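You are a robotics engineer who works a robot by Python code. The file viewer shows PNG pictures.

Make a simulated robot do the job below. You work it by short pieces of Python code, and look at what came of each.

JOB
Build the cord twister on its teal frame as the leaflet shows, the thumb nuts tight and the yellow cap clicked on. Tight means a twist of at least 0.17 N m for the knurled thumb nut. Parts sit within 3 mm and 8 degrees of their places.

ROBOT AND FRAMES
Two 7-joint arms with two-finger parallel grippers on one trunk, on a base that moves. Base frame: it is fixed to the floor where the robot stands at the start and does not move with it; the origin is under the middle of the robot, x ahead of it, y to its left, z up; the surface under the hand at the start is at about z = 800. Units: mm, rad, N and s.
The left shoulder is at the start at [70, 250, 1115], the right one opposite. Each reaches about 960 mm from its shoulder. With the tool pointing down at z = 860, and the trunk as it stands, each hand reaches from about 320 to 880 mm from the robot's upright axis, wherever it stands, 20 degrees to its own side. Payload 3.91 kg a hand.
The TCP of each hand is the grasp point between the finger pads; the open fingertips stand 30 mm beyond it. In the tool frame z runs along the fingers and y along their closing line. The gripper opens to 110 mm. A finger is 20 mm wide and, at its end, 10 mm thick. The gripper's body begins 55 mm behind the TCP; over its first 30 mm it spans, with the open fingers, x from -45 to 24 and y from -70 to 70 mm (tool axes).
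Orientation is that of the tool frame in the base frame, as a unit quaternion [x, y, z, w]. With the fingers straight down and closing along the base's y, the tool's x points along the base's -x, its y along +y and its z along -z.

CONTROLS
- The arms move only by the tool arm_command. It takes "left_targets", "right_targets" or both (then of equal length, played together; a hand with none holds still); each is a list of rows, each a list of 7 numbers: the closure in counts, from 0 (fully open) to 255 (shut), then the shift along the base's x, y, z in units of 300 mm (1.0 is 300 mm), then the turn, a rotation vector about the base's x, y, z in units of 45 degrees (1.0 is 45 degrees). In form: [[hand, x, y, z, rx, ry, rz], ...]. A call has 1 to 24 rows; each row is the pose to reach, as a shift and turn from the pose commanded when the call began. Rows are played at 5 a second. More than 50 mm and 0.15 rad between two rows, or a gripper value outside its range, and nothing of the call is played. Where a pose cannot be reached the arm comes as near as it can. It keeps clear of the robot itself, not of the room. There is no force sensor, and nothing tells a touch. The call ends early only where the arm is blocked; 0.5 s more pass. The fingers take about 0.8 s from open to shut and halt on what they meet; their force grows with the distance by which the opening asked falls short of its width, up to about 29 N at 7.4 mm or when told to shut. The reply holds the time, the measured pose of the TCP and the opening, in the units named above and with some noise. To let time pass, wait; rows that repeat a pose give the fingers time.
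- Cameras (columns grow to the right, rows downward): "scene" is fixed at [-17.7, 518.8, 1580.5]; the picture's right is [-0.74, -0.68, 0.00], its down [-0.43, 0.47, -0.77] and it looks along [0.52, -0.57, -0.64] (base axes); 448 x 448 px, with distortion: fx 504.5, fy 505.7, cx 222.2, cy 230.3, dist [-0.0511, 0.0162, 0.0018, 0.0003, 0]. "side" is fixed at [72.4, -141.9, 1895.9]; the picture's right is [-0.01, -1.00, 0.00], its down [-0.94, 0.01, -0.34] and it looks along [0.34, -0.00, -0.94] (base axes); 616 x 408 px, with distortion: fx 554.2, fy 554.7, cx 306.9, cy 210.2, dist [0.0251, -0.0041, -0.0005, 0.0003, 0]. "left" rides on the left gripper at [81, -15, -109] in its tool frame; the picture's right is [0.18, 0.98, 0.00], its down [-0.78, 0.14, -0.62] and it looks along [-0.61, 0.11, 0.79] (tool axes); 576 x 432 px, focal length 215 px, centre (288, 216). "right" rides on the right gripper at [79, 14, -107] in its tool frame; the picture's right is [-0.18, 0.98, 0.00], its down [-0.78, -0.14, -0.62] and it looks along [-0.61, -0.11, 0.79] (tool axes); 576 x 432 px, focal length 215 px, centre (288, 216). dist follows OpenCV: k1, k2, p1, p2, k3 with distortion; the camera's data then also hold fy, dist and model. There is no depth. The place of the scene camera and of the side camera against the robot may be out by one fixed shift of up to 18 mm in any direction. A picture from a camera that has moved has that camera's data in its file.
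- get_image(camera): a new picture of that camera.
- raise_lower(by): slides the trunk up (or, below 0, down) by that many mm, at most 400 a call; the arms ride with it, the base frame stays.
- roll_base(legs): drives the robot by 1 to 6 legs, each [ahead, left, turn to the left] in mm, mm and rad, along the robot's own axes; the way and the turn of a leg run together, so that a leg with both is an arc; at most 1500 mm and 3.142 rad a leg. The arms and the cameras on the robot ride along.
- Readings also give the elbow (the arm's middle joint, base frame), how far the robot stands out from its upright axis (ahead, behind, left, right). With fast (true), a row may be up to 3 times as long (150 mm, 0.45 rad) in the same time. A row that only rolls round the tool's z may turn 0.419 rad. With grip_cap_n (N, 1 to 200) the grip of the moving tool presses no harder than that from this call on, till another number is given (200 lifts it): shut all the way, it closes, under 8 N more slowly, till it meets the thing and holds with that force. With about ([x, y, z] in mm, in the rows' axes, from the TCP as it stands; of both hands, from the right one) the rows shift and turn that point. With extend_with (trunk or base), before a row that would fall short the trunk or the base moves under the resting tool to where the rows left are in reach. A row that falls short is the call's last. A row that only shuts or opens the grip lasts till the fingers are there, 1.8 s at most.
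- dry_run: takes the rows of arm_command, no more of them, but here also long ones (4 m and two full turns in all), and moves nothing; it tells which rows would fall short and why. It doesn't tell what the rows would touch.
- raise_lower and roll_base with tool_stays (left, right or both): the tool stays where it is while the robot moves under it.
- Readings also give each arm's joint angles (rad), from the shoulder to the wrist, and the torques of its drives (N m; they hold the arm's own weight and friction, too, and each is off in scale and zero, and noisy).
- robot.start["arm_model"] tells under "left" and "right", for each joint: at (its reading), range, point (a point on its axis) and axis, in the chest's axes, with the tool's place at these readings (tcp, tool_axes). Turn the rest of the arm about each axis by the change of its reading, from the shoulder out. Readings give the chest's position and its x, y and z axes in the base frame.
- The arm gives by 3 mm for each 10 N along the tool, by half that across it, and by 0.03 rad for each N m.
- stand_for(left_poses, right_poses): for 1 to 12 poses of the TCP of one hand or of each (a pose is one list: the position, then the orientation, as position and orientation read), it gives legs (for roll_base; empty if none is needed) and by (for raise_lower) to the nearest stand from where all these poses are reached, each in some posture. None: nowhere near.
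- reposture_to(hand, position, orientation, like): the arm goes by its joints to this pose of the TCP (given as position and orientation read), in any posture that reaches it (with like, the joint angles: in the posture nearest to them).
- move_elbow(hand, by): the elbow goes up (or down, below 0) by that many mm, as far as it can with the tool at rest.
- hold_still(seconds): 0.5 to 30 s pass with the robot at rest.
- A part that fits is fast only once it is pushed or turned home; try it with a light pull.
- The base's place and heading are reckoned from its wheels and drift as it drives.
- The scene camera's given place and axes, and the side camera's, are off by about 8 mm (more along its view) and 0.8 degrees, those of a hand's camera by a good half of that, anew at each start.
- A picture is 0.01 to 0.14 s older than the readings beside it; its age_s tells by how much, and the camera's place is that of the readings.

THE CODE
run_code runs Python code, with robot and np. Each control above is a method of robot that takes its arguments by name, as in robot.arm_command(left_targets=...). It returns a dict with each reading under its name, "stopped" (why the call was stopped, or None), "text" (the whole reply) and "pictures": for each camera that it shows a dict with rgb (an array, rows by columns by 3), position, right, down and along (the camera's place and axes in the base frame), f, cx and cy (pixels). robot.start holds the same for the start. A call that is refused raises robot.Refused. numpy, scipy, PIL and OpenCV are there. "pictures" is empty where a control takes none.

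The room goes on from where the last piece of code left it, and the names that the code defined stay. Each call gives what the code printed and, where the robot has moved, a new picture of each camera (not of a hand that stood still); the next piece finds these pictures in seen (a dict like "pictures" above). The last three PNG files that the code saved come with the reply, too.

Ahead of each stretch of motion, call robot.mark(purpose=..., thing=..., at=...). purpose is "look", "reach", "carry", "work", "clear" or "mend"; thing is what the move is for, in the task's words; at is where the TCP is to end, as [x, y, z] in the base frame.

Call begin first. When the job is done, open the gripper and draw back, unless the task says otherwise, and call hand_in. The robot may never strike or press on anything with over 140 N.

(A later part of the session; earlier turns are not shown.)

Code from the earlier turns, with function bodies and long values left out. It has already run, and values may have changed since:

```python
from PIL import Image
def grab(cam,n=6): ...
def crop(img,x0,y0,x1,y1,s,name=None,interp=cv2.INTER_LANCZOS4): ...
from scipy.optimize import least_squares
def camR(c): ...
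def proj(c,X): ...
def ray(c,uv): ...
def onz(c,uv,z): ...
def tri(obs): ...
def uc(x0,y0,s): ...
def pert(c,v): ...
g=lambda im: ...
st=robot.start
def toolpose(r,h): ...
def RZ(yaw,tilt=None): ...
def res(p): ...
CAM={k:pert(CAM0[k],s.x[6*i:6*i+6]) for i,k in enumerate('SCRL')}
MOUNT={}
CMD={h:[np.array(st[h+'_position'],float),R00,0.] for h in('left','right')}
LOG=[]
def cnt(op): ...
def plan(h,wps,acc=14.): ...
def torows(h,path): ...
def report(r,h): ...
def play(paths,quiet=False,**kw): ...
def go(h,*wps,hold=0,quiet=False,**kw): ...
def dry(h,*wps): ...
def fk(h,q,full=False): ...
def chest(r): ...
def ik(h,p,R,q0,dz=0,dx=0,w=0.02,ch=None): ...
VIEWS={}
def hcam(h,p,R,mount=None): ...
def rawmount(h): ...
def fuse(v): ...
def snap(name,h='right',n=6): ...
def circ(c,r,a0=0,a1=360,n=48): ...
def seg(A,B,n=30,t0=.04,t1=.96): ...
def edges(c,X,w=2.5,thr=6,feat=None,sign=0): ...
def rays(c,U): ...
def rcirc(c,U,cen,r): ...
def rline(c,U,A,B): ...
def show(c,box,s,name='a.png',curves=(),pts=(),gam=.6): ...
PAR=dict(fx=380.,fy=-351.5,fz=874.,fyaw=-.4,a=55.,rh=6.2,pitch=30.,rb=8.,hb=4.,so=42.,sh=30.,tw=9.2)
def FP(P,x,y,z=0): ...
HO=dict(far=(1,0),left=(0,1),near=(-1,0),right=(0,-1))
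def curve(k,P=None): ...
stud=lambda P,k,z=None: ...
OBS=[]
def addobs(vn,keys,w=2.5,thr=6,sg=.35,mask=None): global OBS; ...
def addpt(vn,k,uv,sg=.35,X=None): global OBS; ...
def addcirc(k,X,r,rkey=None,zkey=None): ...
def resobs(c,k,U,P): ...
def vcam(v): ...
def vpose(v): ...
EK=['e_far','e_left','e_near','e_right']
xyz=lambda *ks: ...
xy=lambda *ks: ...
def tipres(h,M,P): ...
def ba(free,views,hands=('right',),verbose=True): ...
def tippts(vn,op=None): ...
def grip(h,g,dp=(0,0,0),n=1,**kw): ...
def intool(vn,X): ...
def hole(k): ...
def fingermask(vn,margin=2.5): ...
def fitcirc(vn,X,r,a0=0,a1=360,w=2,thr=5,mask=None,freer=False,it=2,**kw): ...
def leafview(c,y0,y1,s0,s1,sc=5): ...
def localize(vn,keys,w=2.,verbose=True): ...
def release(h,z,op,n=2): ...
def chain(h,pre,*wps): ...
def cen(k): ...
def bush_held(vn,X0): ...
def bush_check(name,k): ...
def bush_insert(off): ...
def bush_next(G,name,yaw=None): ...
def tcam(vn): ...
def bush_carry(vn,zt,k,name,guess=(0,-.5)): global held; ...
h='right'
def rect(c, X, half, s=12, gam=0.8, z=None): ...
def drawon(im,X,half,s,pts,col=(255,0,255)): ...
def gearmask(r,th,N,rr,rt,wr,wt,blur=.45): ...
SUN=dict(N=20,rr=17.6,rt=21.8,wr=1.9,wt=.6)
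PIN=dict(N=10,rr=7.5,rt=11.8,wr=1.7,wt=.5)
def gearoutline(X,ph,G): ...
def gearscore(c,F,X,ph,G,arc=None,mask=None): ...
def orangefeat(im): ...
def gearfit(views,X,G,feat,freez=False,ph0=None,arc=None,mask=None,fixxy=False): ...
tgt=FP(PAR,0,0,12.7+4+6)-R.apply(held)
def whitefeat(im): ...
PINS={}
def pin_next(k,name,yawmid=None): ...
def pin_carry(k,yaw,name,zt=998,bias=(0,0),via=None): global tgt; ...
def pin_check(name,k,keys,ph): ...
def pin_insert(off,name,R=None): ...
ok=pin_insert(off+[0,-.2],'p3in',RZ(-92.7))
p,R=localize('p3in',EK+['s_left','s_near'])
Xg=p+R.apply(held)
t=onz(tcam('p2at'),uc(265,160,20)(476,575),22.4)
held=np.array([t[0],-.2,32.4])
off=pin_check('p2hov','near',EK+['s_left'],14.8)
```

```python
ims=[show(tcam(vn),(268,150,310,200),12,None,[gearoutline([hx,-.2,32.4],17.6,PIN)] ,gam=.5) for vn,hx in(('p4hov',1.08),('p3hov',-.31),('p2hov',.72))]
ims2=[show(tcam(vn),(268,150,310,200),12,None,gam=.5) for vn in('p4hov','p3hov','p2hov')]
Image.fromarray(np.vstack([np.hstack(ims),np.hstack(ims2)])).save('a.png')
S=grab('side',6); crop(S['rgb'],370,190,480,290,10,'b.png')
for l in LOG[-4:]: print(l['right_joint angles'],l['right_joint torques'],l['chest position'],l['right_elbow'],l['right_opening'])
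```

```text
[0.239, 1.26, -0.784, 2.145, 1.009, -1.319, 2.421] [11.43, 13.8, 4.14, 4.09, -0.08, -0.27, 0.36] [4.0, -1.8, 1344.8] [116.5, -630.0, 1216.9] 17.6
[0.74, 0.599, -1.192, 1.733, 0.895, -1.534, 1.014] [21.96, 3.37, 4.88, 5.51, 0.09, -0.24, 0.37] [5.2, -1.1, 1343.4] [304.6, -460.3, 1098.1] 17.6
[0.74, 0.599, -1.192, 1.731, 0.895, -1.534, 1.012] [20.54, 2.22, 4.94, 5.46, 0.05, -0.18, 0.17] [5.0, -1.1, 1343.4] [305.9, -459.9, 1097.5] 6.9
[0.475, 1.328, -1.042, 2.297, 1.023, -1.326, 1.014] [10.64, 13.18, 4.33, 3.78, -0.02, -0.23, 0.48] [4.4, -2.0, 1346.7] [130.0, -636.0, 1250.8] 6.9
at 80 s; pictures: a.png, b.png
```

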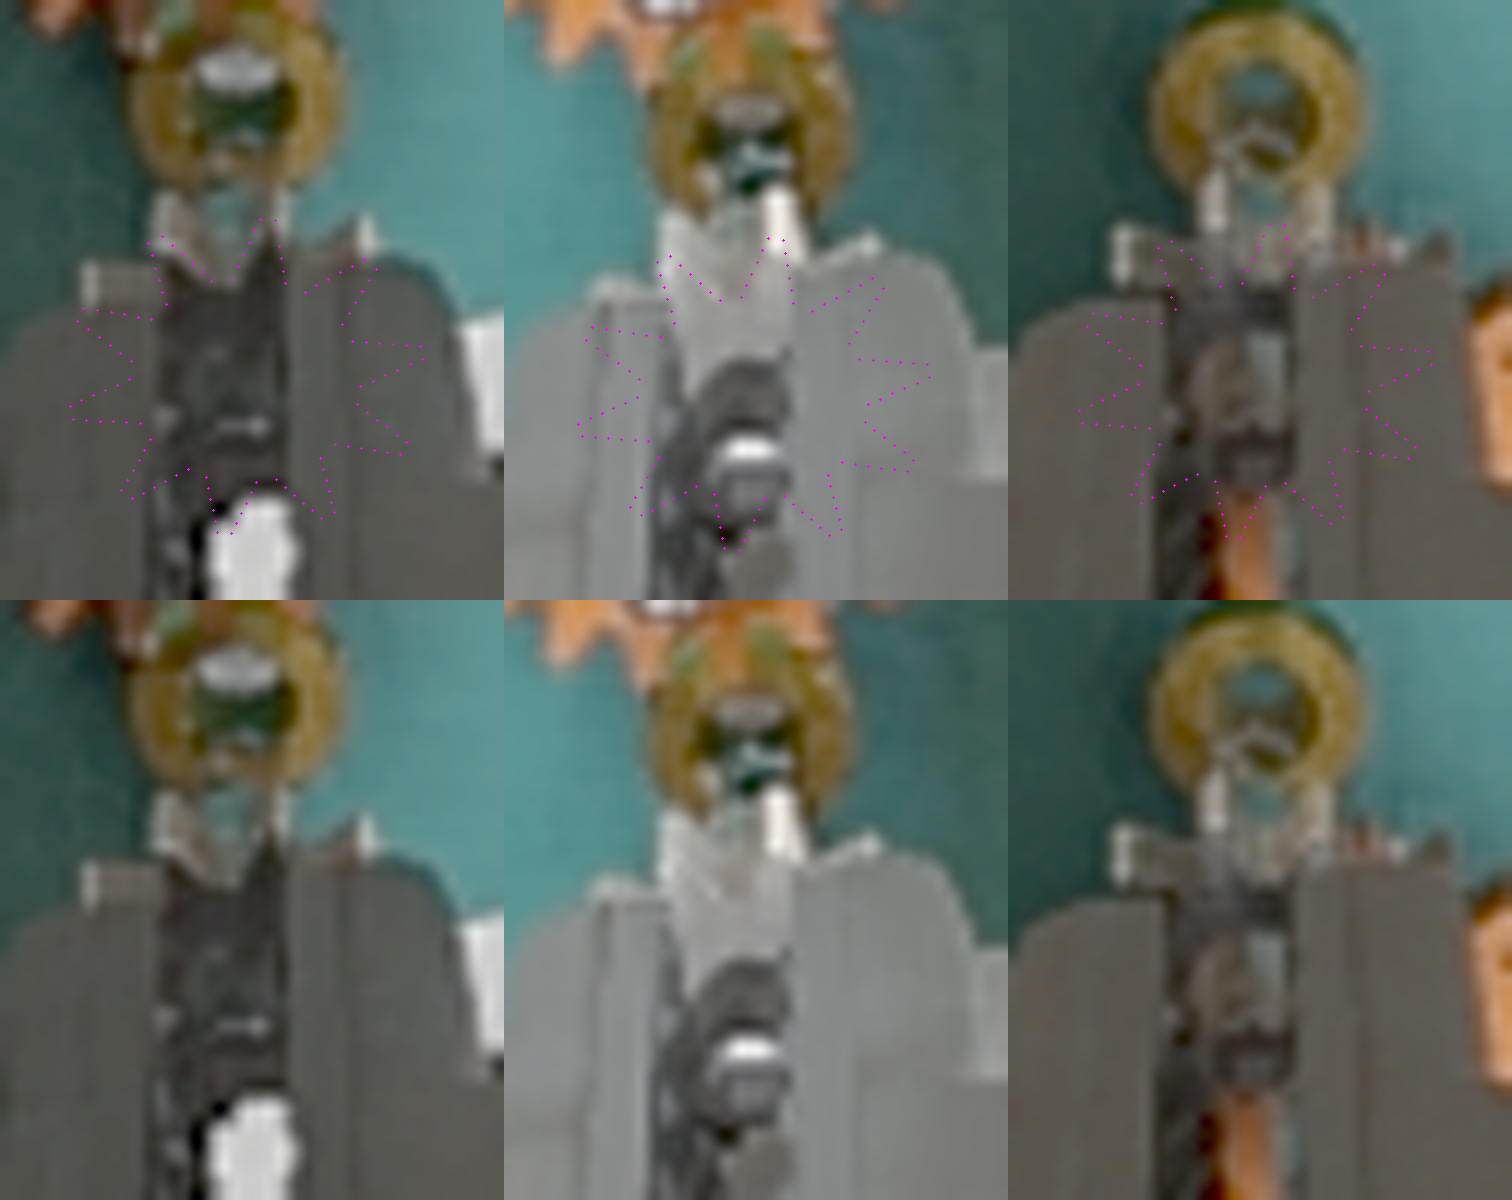

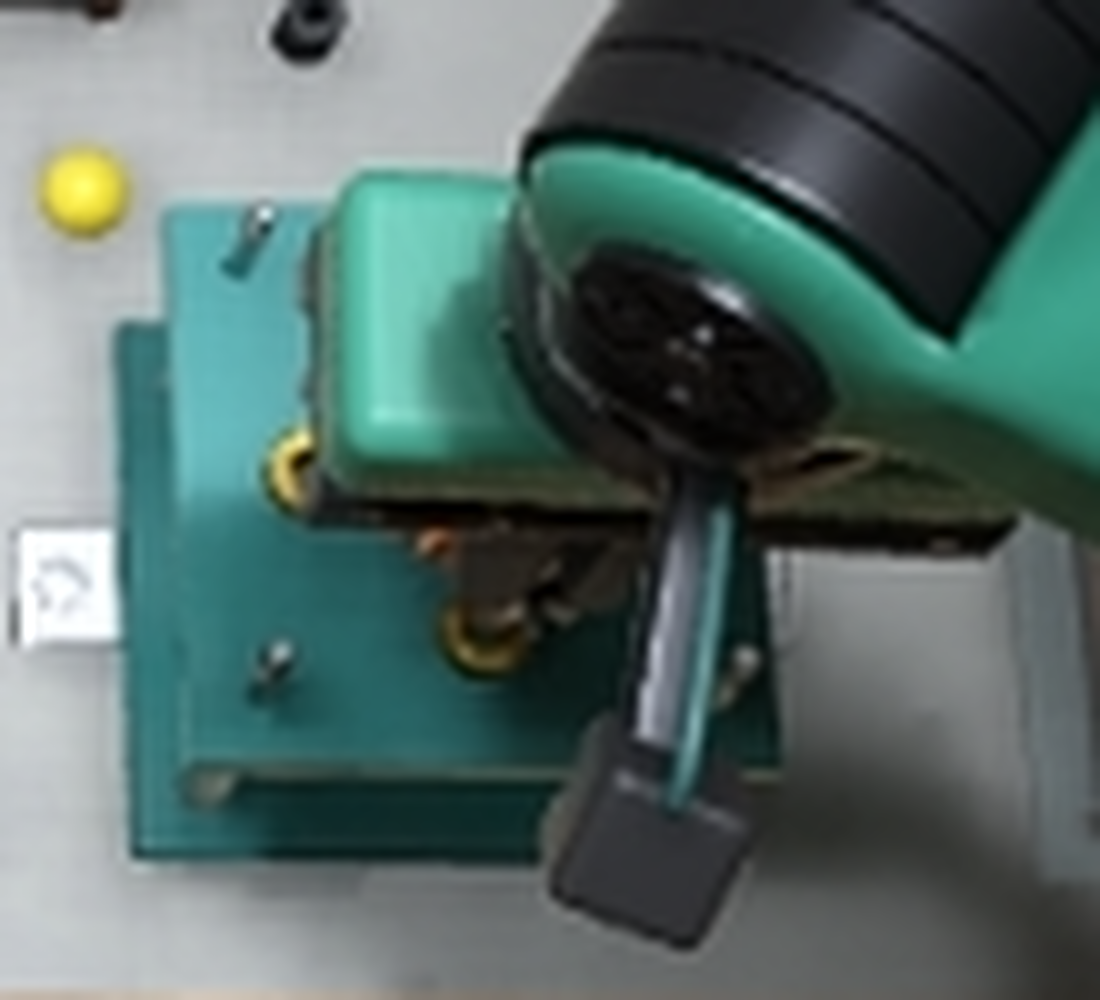

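```python
q=uc(268,150,12)
def tipfit(vn,pts,z=36.4,r=11.8,y=-.2):
    c=tcam(vn); X=np.array([onz(c,p,z) for p in pts])[:,:2]
    def f(v,ph0):
        a=np.arctan2(X[:,1]-y,X[:,0]-v[0]); k=np.round((np.degrees(a)-ph0)/36); b=np.radians(v[1]+36*k)
        return (X-np.c_[v[0]+r*np.cos(b),y+r*np.sin(b)]).ravel()
    a=np.degrees(np.arctan2(X[1,1]-y,X[1,0]-.5))%36
    s=least_squares(f,[.5,a],args=(a,)); return s.x,s.fun
print(tipfit('p4hov',[q(92,283),q(165,222),q(278,211),q(367,238)]))
print(tipfit('p3hov',[q(600-504,300),q(668-504,238),q(778-504,215)]))
print(tipfit('p2hov',[q(1123-1008,254),q(1215-1008,203),q(1320-1008,205)]))
```

```text
(array([ 0.52, 19.48]), array([ 0.37,  0.37, -0.36,  0.01, -0.75,  0.1 ,  0.74, -0.29]))
(array([-0.57, 19.1 ]), array([ 0.26,  0.41, -0.34, -0.21,  0.08, -0.13]))
(array([ 0.72, 33.32]), array([-0.09,  0.33, -0.23,  0.15,  0.32, -0.2 ]))
at 80 s; pictures: none, as the robot has not moved
```

```python
held=np.array([1.3,-.2,32.4]); R=RZ(11.2)
err=vpose('p2hov')[0]-CMD[h][0]
want=hole('near')-R.apply(held)-err; off=(want-CMD[h][0])[:2]+[0,-.05]; print(off)
ok=pin_insert(off,'p2in',R)
p,Rr=localize('p2in',EK+['s_left'])
Xg=p+Rr.apply(held); print(ok,Xg-hole('near'))
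show(vcam('p2in'),(200,100,380,240),7,'a.png',[gearoutline(Xg,14.8,PIN)]+[curve(x) for x in EK+['s_left']],gam=.6)
```

```text
[0.8  0.91]
r t 83.9 pos [ 349.9 -351.4  928.2] err [-0.99 -0.96 -0.8 ] rot err [ 0.09  0.24 -0.18] open 6.9 stop None
r t 84.6 pos [ 350.  -351.3  924.6] err [-0.89 -0.86  4.1 ] rot err [ 0.11  0.01 -0.29] open 6.9 stop None
p2in pose [ 350.35 -351.2   924.94] d [0.54 0.3  0.23] vs cmd [-0.53 -0.75  4.44] sd [0.13 0.09 0.22] [('e_left', 42), ('e_near', 50), ('e_right', 50), ('s_left', 15)]
True [-0.24 -0.07 16.15]
at 85 s; pictures: scene, right, side, a.png
```

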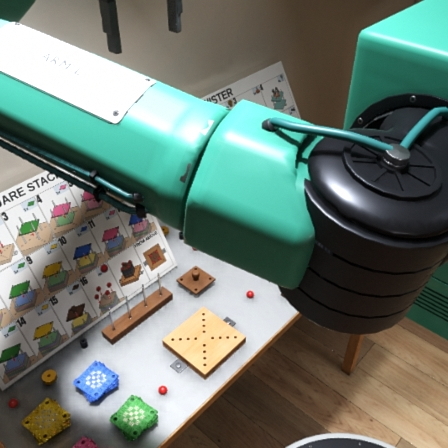

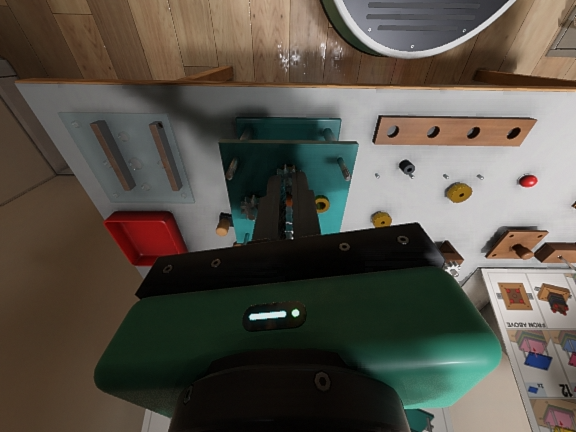

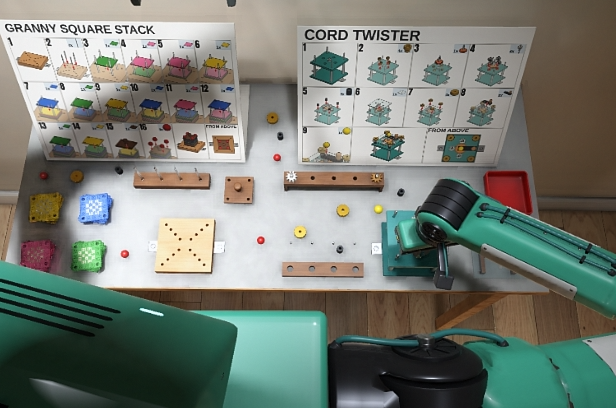

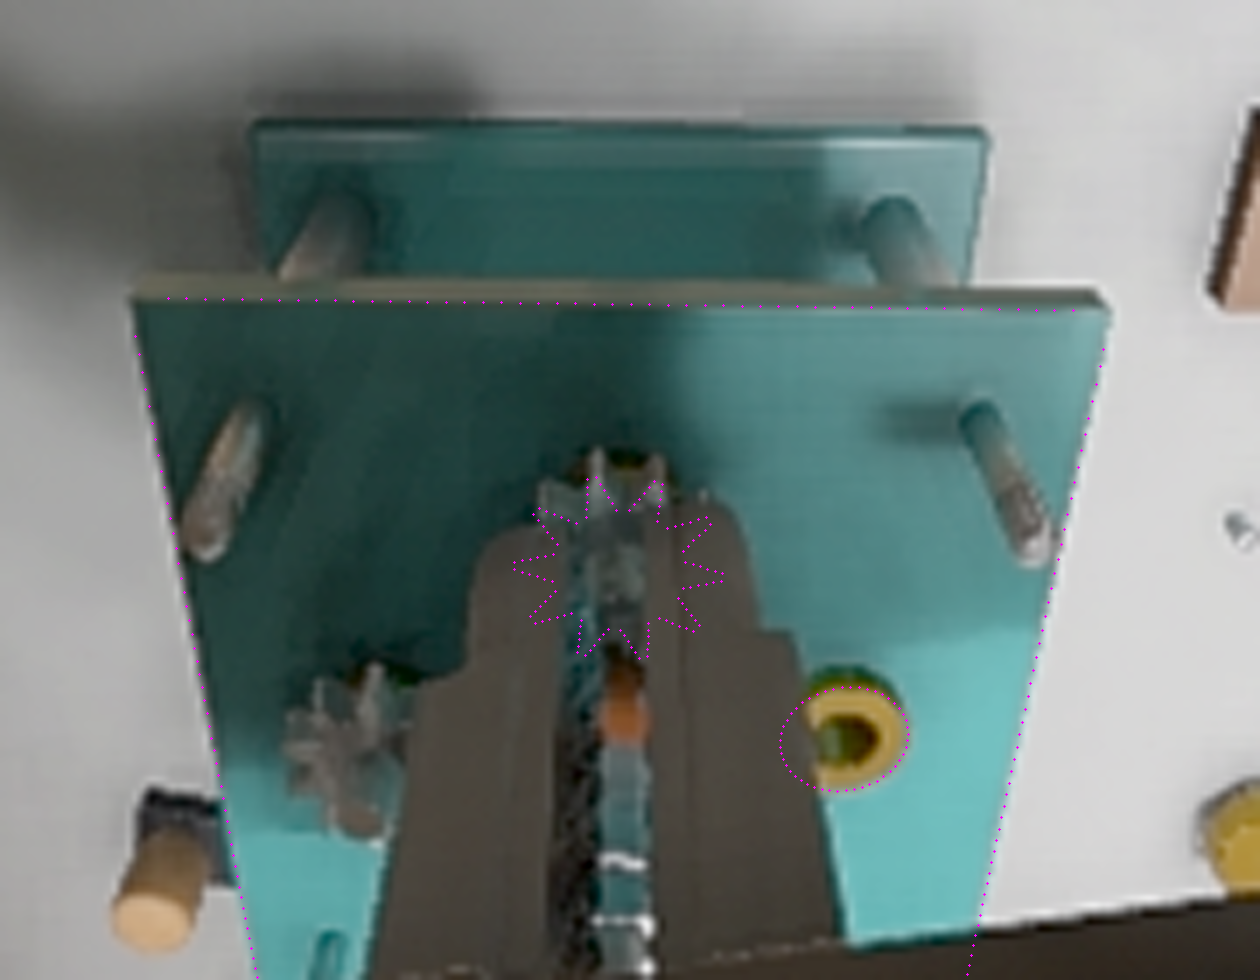

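```python
for k in HO:
    ob=[o for o in OBS if o[1]=='s_'+k]
    cs={o[0]:vcam(o[0]) for o in ob}
    s=least_squares(lambda x:np.concatenate([rcirc(cs[o[0]],o[2],hole(k)+x,PAR['rfl']) for o in ob]),[0,0,6.],loss='cauchy',f_scale=.4)
    print(k,s.x,[o[0] for o in ob])
ims=[show(tcam(vn),(268,150,310,200),12,None,gam=.5) for vn in('p3in','p2hov','p2in')]
ims2=[show(vcam(vn),(268,150,310,200),12,None,[circ(hole(k),8.5),circ(hole(k)+[0,0,6],8.5)],gam=.5) for vn,k in(('p3in','right'),('p2hov','near'),('p2in','near'))]
Image.fromarray(np.vstack([np.hstack(ims),np.hstack(ims2)])).save('a.png')
for l in LOG[-3:]: print(l['right_joint torques'])
```

```text
far [-2.11 -0.36  9.16] ['b0hov', 'b0in']
left [0.11 0.05 5.77] ['sunhov', 'sunin', 'p4hov', 'p4in', 'p3hov', 'p3in', 'p2hov', 'p2in']
near [ 0.   -0.11  6.24] ['b0hov', 'b0in', 'sunhov', 'sunin', 'p4hov', 'p4in', 'p3hov', 'p3in']
right [ 0.05 -0.08  6.15] ['b2hov', 'b1hov', 'b0hov', 'b0in', 'sunhov', 'p4hov', 'p4in']
[10.64, 13.18, 4.33, 3.78, -0.02, -0.23, 0.48]
[11.3, 12.85, 4.76, 4.34, -0.17, 0.04, 0.39]
[8.15, 11.05, 1.93, 0.87, -0.14, 0.31, 0.26]
at 85 s; pictures: a.png
```

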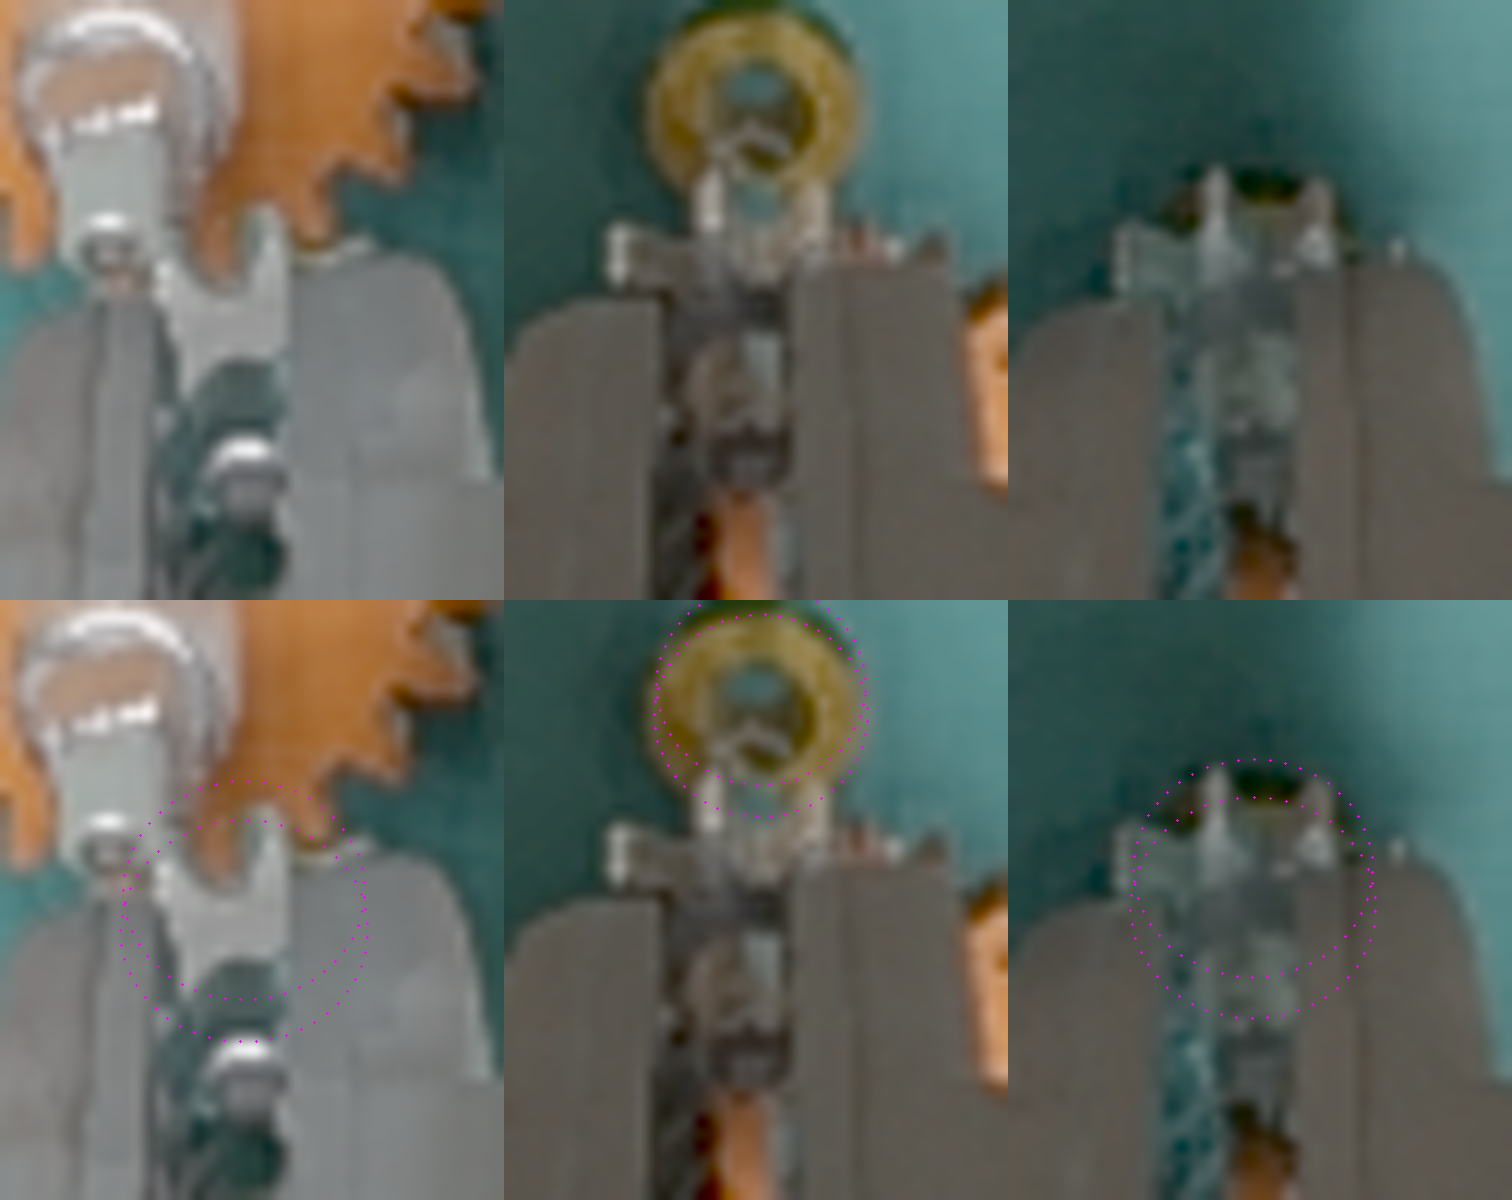

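```python
def pin_next(k,name,zr=923.2):
    h='right'; p0=CMD[h][0].copy(); R=CMD[h][1]
    robot.mark(purpose='clear',thing='white hook gear',at=[round(p0[0],1),round(p0[1],1),zr])
    play({h:release(h,zr,18,1)},quiet=True); snap(name+'_rel')
    X,ph=PINS[k]; G=np.array([X[0]+.1,X[1]-.2,879.3])
    robot.mark(purpose='reach',thing='white hook gear',at=G.round(1).tolist())
    go(h,dict(p=[p0[0],p0[1],945],v=25,r=3),dict(p=[p0[0],p0[1],982],r=14),dict(p=[G[0],G[1],965],R=RZ(0),r=40),dict(p=G+[0,0,20],r=3),dict(p=G,v=10))
    snap(name); c=tcam(name)
    show(c,(265,160,315,210),20,'a.png',[gearoutline([.3,-.2,32.4],18,PIN),circ([.3,-.2,22.4],3.4)],gam=.7)
PINS['p1']=(np.array([517.9,-112.5,846.8]),17.6)
pin_next('p1','p1at',924.3)
localize('p1at_rel',EK+['s_left'])
ims=[show(vcam(vn),(262,150,316,205),12,None,[gearoutline(hole('near')+[0,0,14],14.8,PIN)],gam=.5) for vn in('p2in','p1at_rel')]
Image.fromarray(np.hstack(ims)).save('b.png')
```

```text
r t 88.7 pos [ 515.6 -114.   880.2] err [-2.4 -1.3  0.9] rot err [ 0.   -0.11  0.23] open 17.6 stop None
p1at_rel pose [ 350.84 -351.09  924.83] d [-0.25 -0.02 -0.02] vs cmd [-0.05 -0.64  0.53] sd [0.13 0.1  0.23] [('e_left', 38), ('e_near', 50), ('e_right', 44)]
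at 89 s; pictures: scene, right, side, a.png, b.png
```

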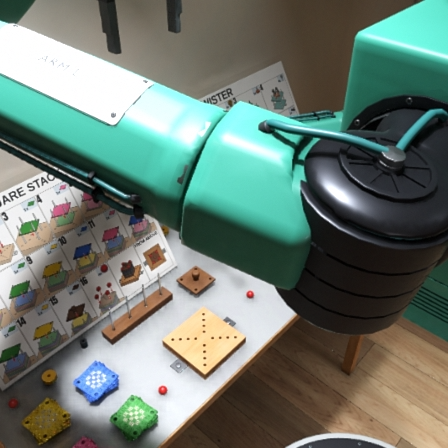

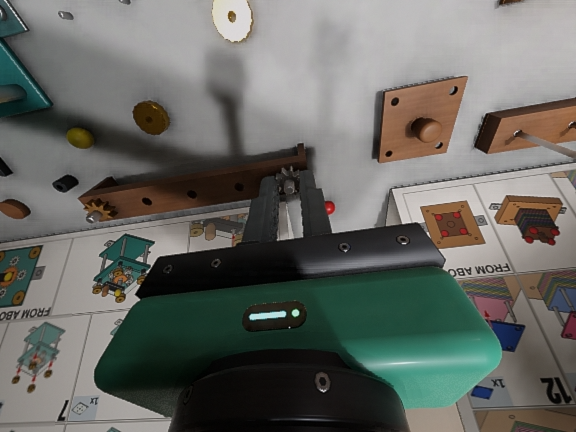

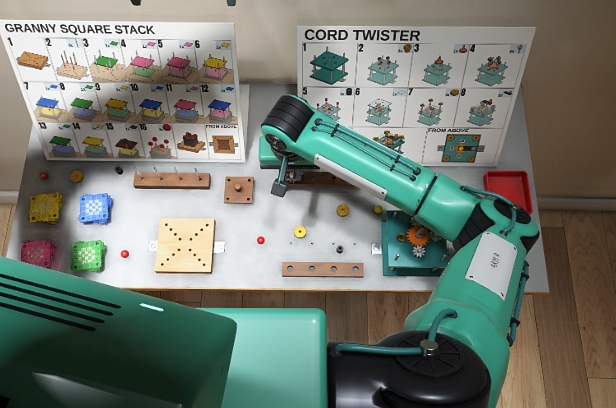

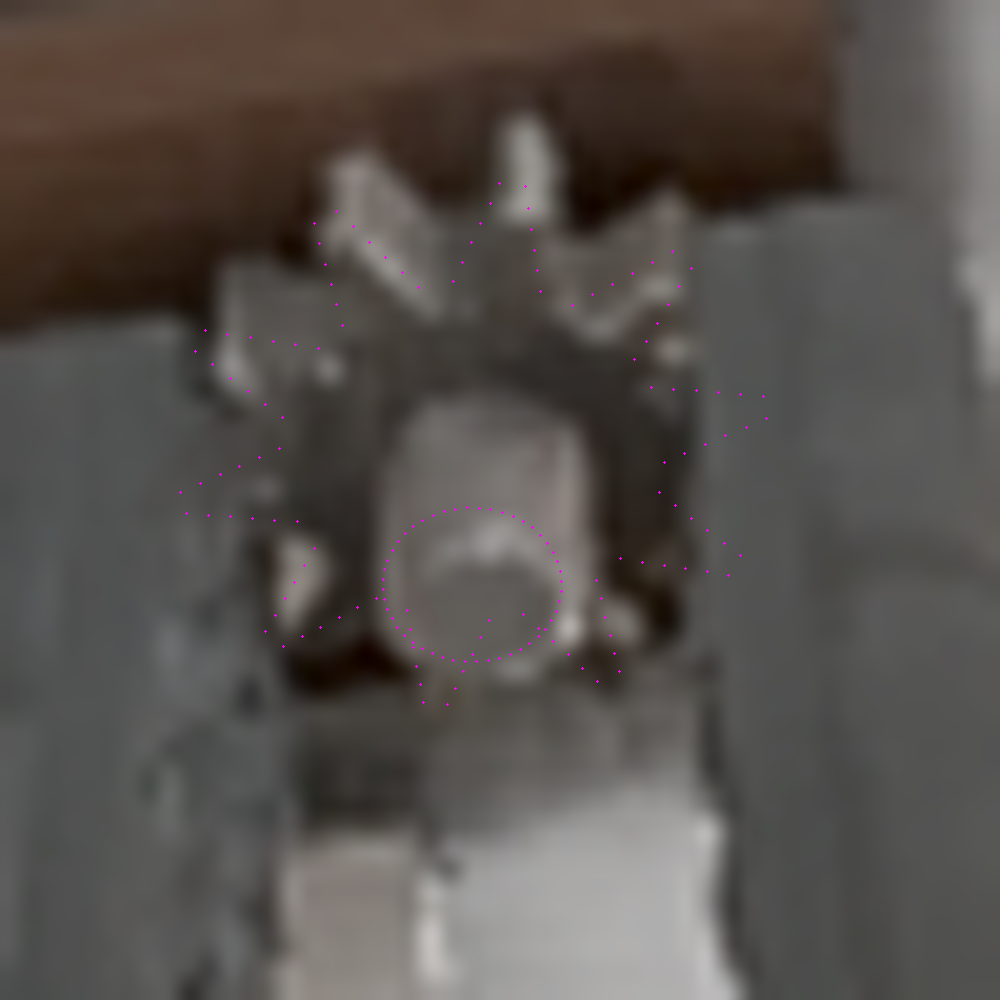

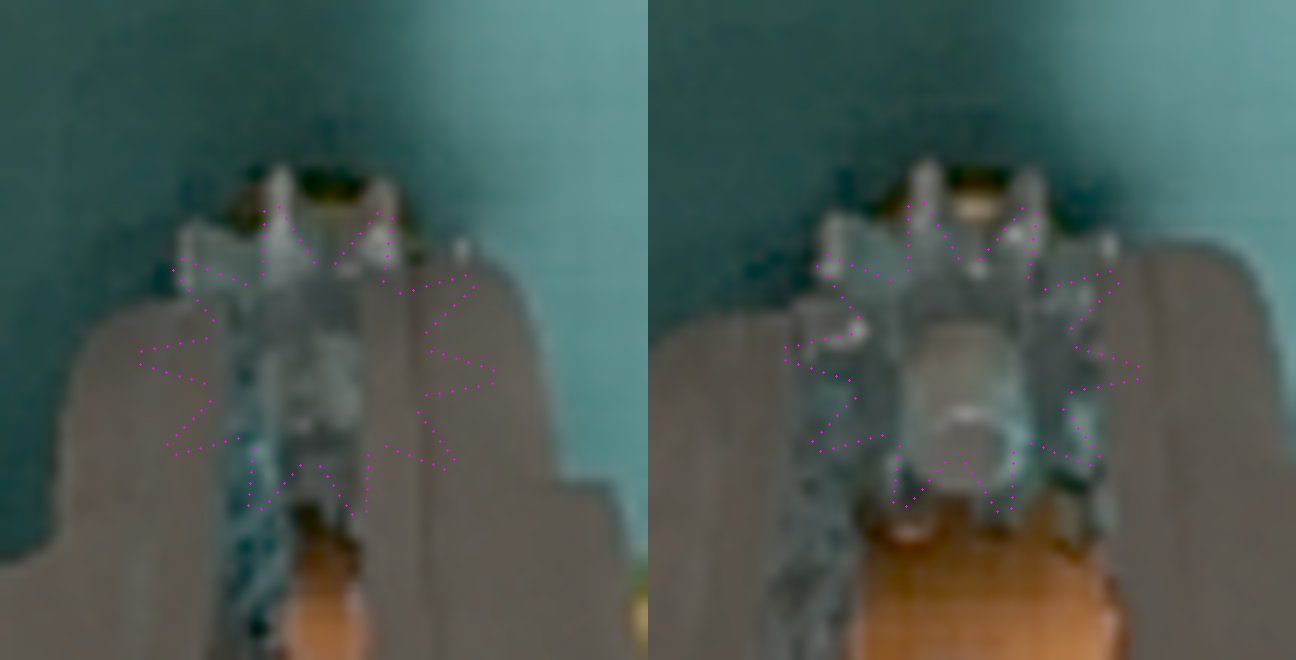

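```python
t=onz(tcam('p1at'),uc(265,160,20)(485,600),22.4); print('p1',t)
held=np.array([t[0],-.2,32.4])
grip('right',255,dp=CMD[h][1].apply([0,t[1]+.2,0]),n=3); snap('p1held0')
pin_carry('left',87.2,'p1hov')
off=pin_check('p1hov','left',EK,-3.2)
ims=[show(tcam(vn),(268,150,310,200),12,None,[gearoutline(held,18.4,PIN)] ,gam=.5) for vn in('p1held0','p1hov')]
Image.fromarray(np.hstack(ims)).save('b.png')
for k,vs in(('near',['p1hov']),('right',['p1hov']),('far',['p1hov','p3hov','p3in'])):
    print(k,[(a-hole(k) if i==0 else round(a,2)) for i,a in enumerate(gearfit(vs,hole(k)+[0,0,14],PIN,whitefeat,freez=len(vs)>1))])
```

```text
p1 [-0.43  0.18 22.4 ]
r t 89.6 pos [ 516.  -113.6  880.3] err [-2.   -1.28  1.  ] rot err [0.11 0.   0.23] open 6.6 stop None
r t 93.7 pos [ 378.2 -323.2  958.4] err [-1.14 -1.07  0.11] rot err [ 0.    0.   -0.28] open 6.6 stop None
p1hov pose [ 379.6  -323.22  958.9 ] d [ 0.88 -0.71  0.31] vs cmd [ 0.26 -1.1   0.62] sd [0.12 0.1  0.21] [('e_far', 49), ('e_left', 16), ('e_near', 50), ('e_right', 40)]
gear [ -0.26   1.07 -50.12] shaft [ -0.26   1.05 -25.12]
sun [ 0.42 -0.31 13.7 ] 0.495221644697583 0.7707175750333619
near [array([ 0.3 , 19.72, 14.  ]), np.float64(-28.03), np.float64(0.36)]
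right [array([-0.26, -0.72, 14.  ]), np.float64(32.61), np.float64(0.21)]
far [array([ 0.29,  0.86, 15.08]), np.float64(17.37), np.float64(0.43)]
at 94 s; pictures: scene, right, side, a.png, b.png
```

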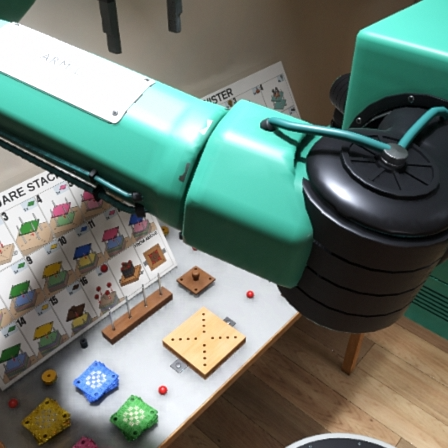

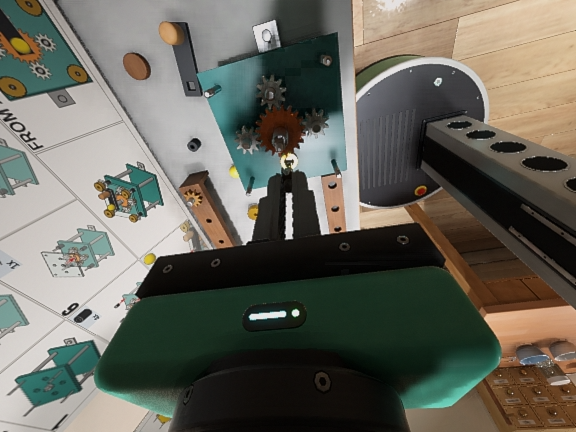

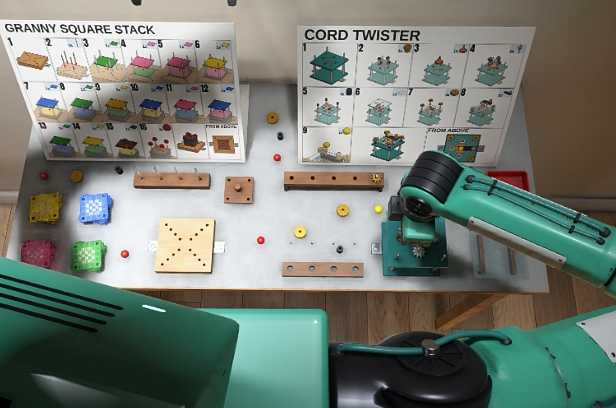

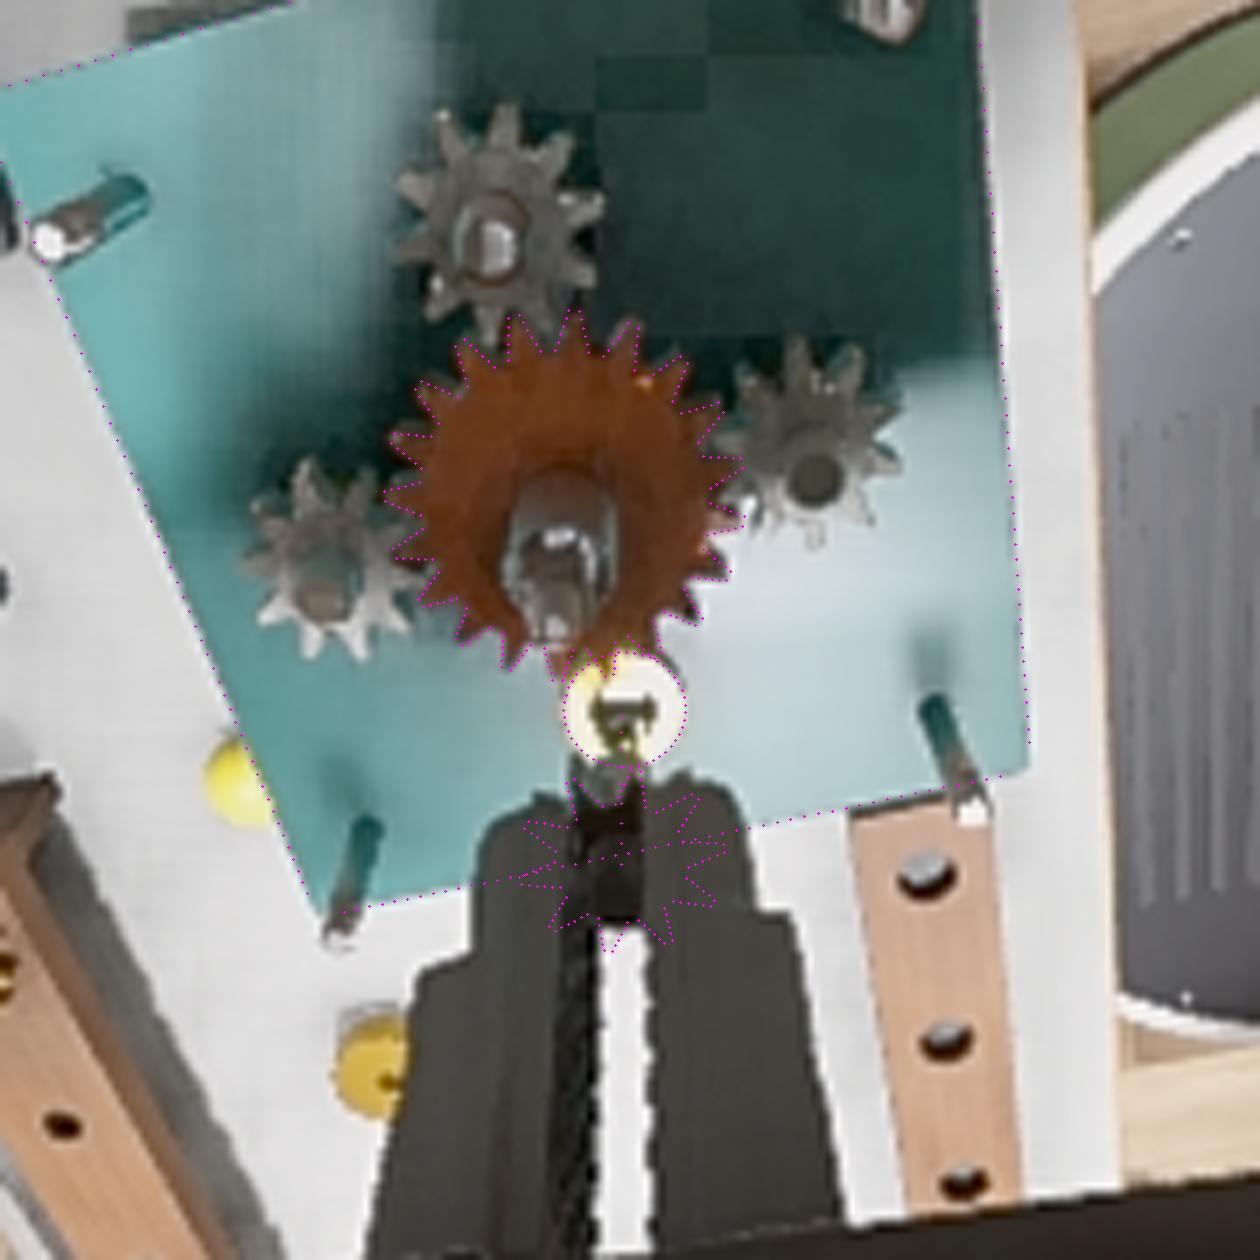

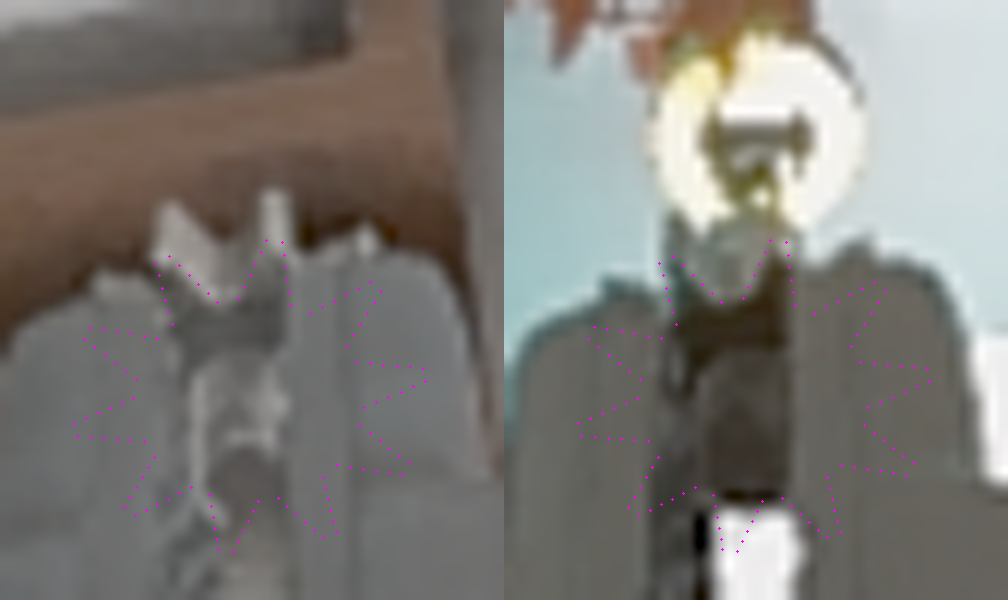

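```python
ok=pin_insert(off,'p1in',RZ(88))
p,Rr=localize('p1in',EK)
Xg=p+Rr.apply(held); print(ok,Xg-hole('left'))
q=uc(200,60,7)
X,e=tri([(vcam('p1hov'),q(817,481)),(vcam('p1at_rel'),uc(262,150,12)(965-648,452))]); print('near',X-hole('near'),e)
X,e=tri([(vcam('p1hov'),q(322,598)),(vcam('p3hov'),q(832,478))]); print('far',X-hole('far'),e)
show(vcam('p1in'),(200,60,380,240),7,'a.png',[gearoutline(hole(k)+[0,0,14],ph,PIN) for k,ph in(('near',15),('far',16),('right',-3))]+[circ(hole(k)+[0,0,24],3.3) for k in HO]+[curve(x) for x in EK],gam=.6)
```

```text
r t 95.2 pos [ 378.9 -321.8  929.9] err [-0.17 -0.72  0.9 ] rot err [ 0.    0.   -0.11] open 6.6 stop None
r t 95.9 pos [ 380.1 -321.4  923.6] err [ 1.03 -0.32  3.1 ] rot err [-0.08 -0.08 -0.11] open 6.6 stop None
p1in pose [ 379.15 -322.49  923.35] d [-0.15 -0.68 -0.32] vs cmd [ 0.08 -1.41  2.85] sd [0.09 0.08 0.16] [('e_far', 50), ('e_left', 16), ('e_near', 50), ('e_right', 40)]
True [-0.18 -0.39 14.56]
near [ 0.7   0.15 24.39] [array([-0.,  0.]), array([-0., -0.])]
far [ 0.58  0.72 22.09] [array([0., 0.]), array([0., 0.])]
at 96 s; pictures: scene, right, side, a.png
```

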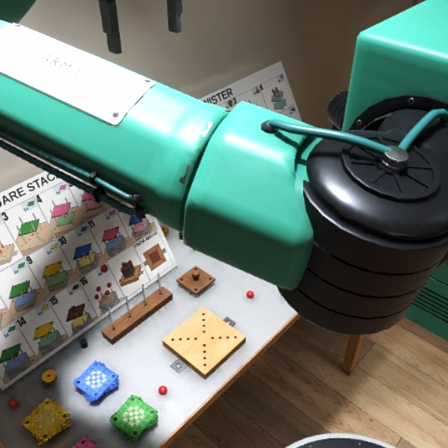

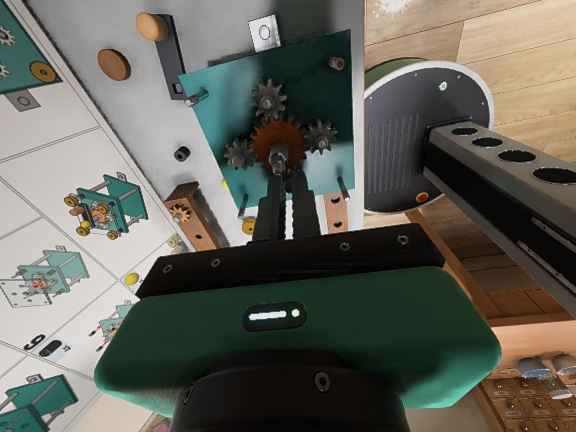

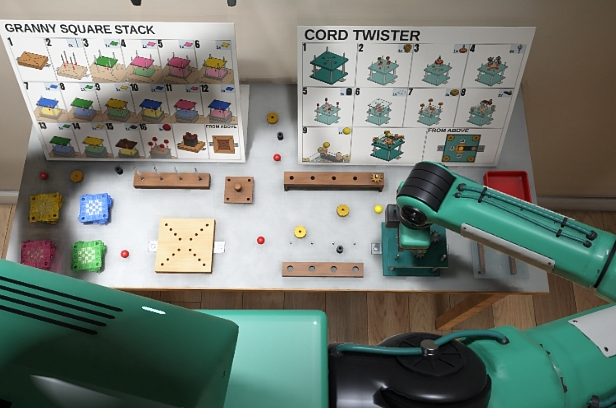

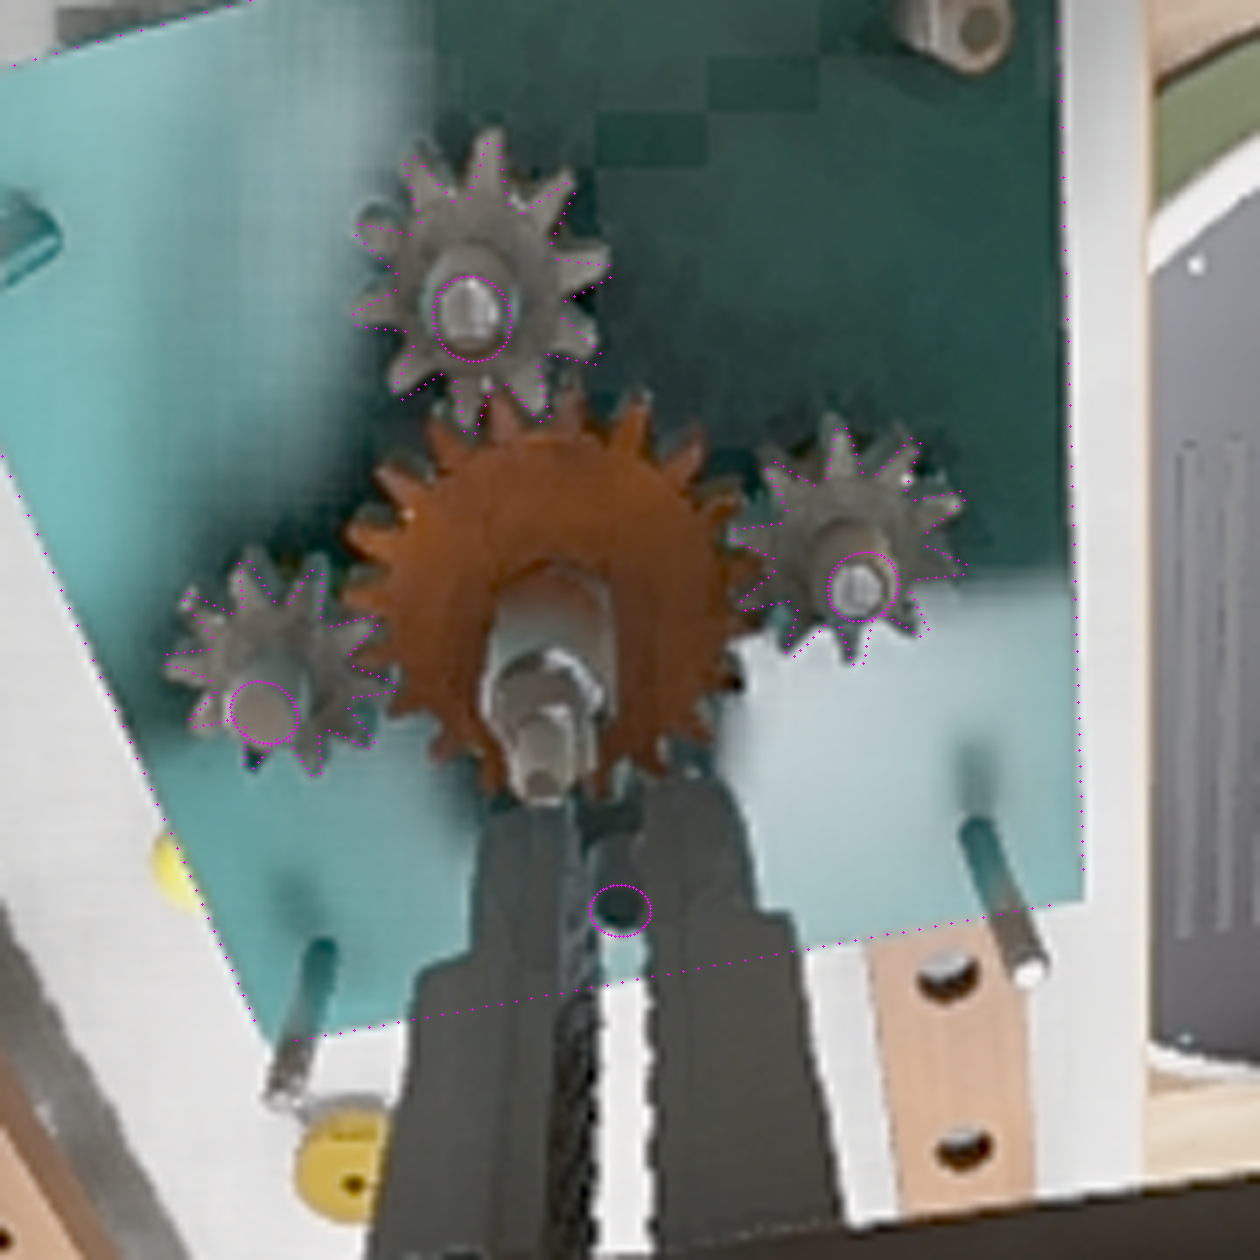

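```python
def boxlines(p,R,x0,x1,y0,y1,z0,z1):
    V=np.array([[x,y,z] for x in(x0,x1) for y in(y0,y1) for z in(z0,z1)],float); out=[]
    for i in range(8):
        for b in(1,2,4):
            if not i&b: out.append(seg(V[i],V[i|b],25,0,1))
    return p+R.apply(np.vstack(out))
ims=[]
for cam,h_,box in((CAM['C'],'left',(100,10,230,190)),(CAM['S'],'left',(140,0,270,130)),(CAM['C'],'right',(330,0,448,110)),(CAM['S'],'right',(486,60,616,190))):
    p,R=toolpose(st,h_)
    im=show(cam,box,6,None,[boxlines(p,R,-45,24,-70,70,-85,-55),p+R.apply([MOUNT[h_][0],[0,0,0],[0,55,30],[0,-55,30]])],gam=.6)
    pad=np.zeros((1080,780,3),np.uint8); pad[:im.shape[0],:im.shape[1]]=im; ims.append(pad)
Image.fromarray(np.hstack(ims[:2])).save('a.png'); Image.fromarray(np.hstack(ims[2:])[:780]).save('b.png')
Image.fromarray(np.hstack([crop(g(VIEWS['p4at']['rgb']),400,150,576,330,4),crop(g(VIEWS['l1']['rgb']),190,30,310,210,4)])).save('c.png')
```

```text
at 96 s; pictures: a.png, b.png, c.png
```

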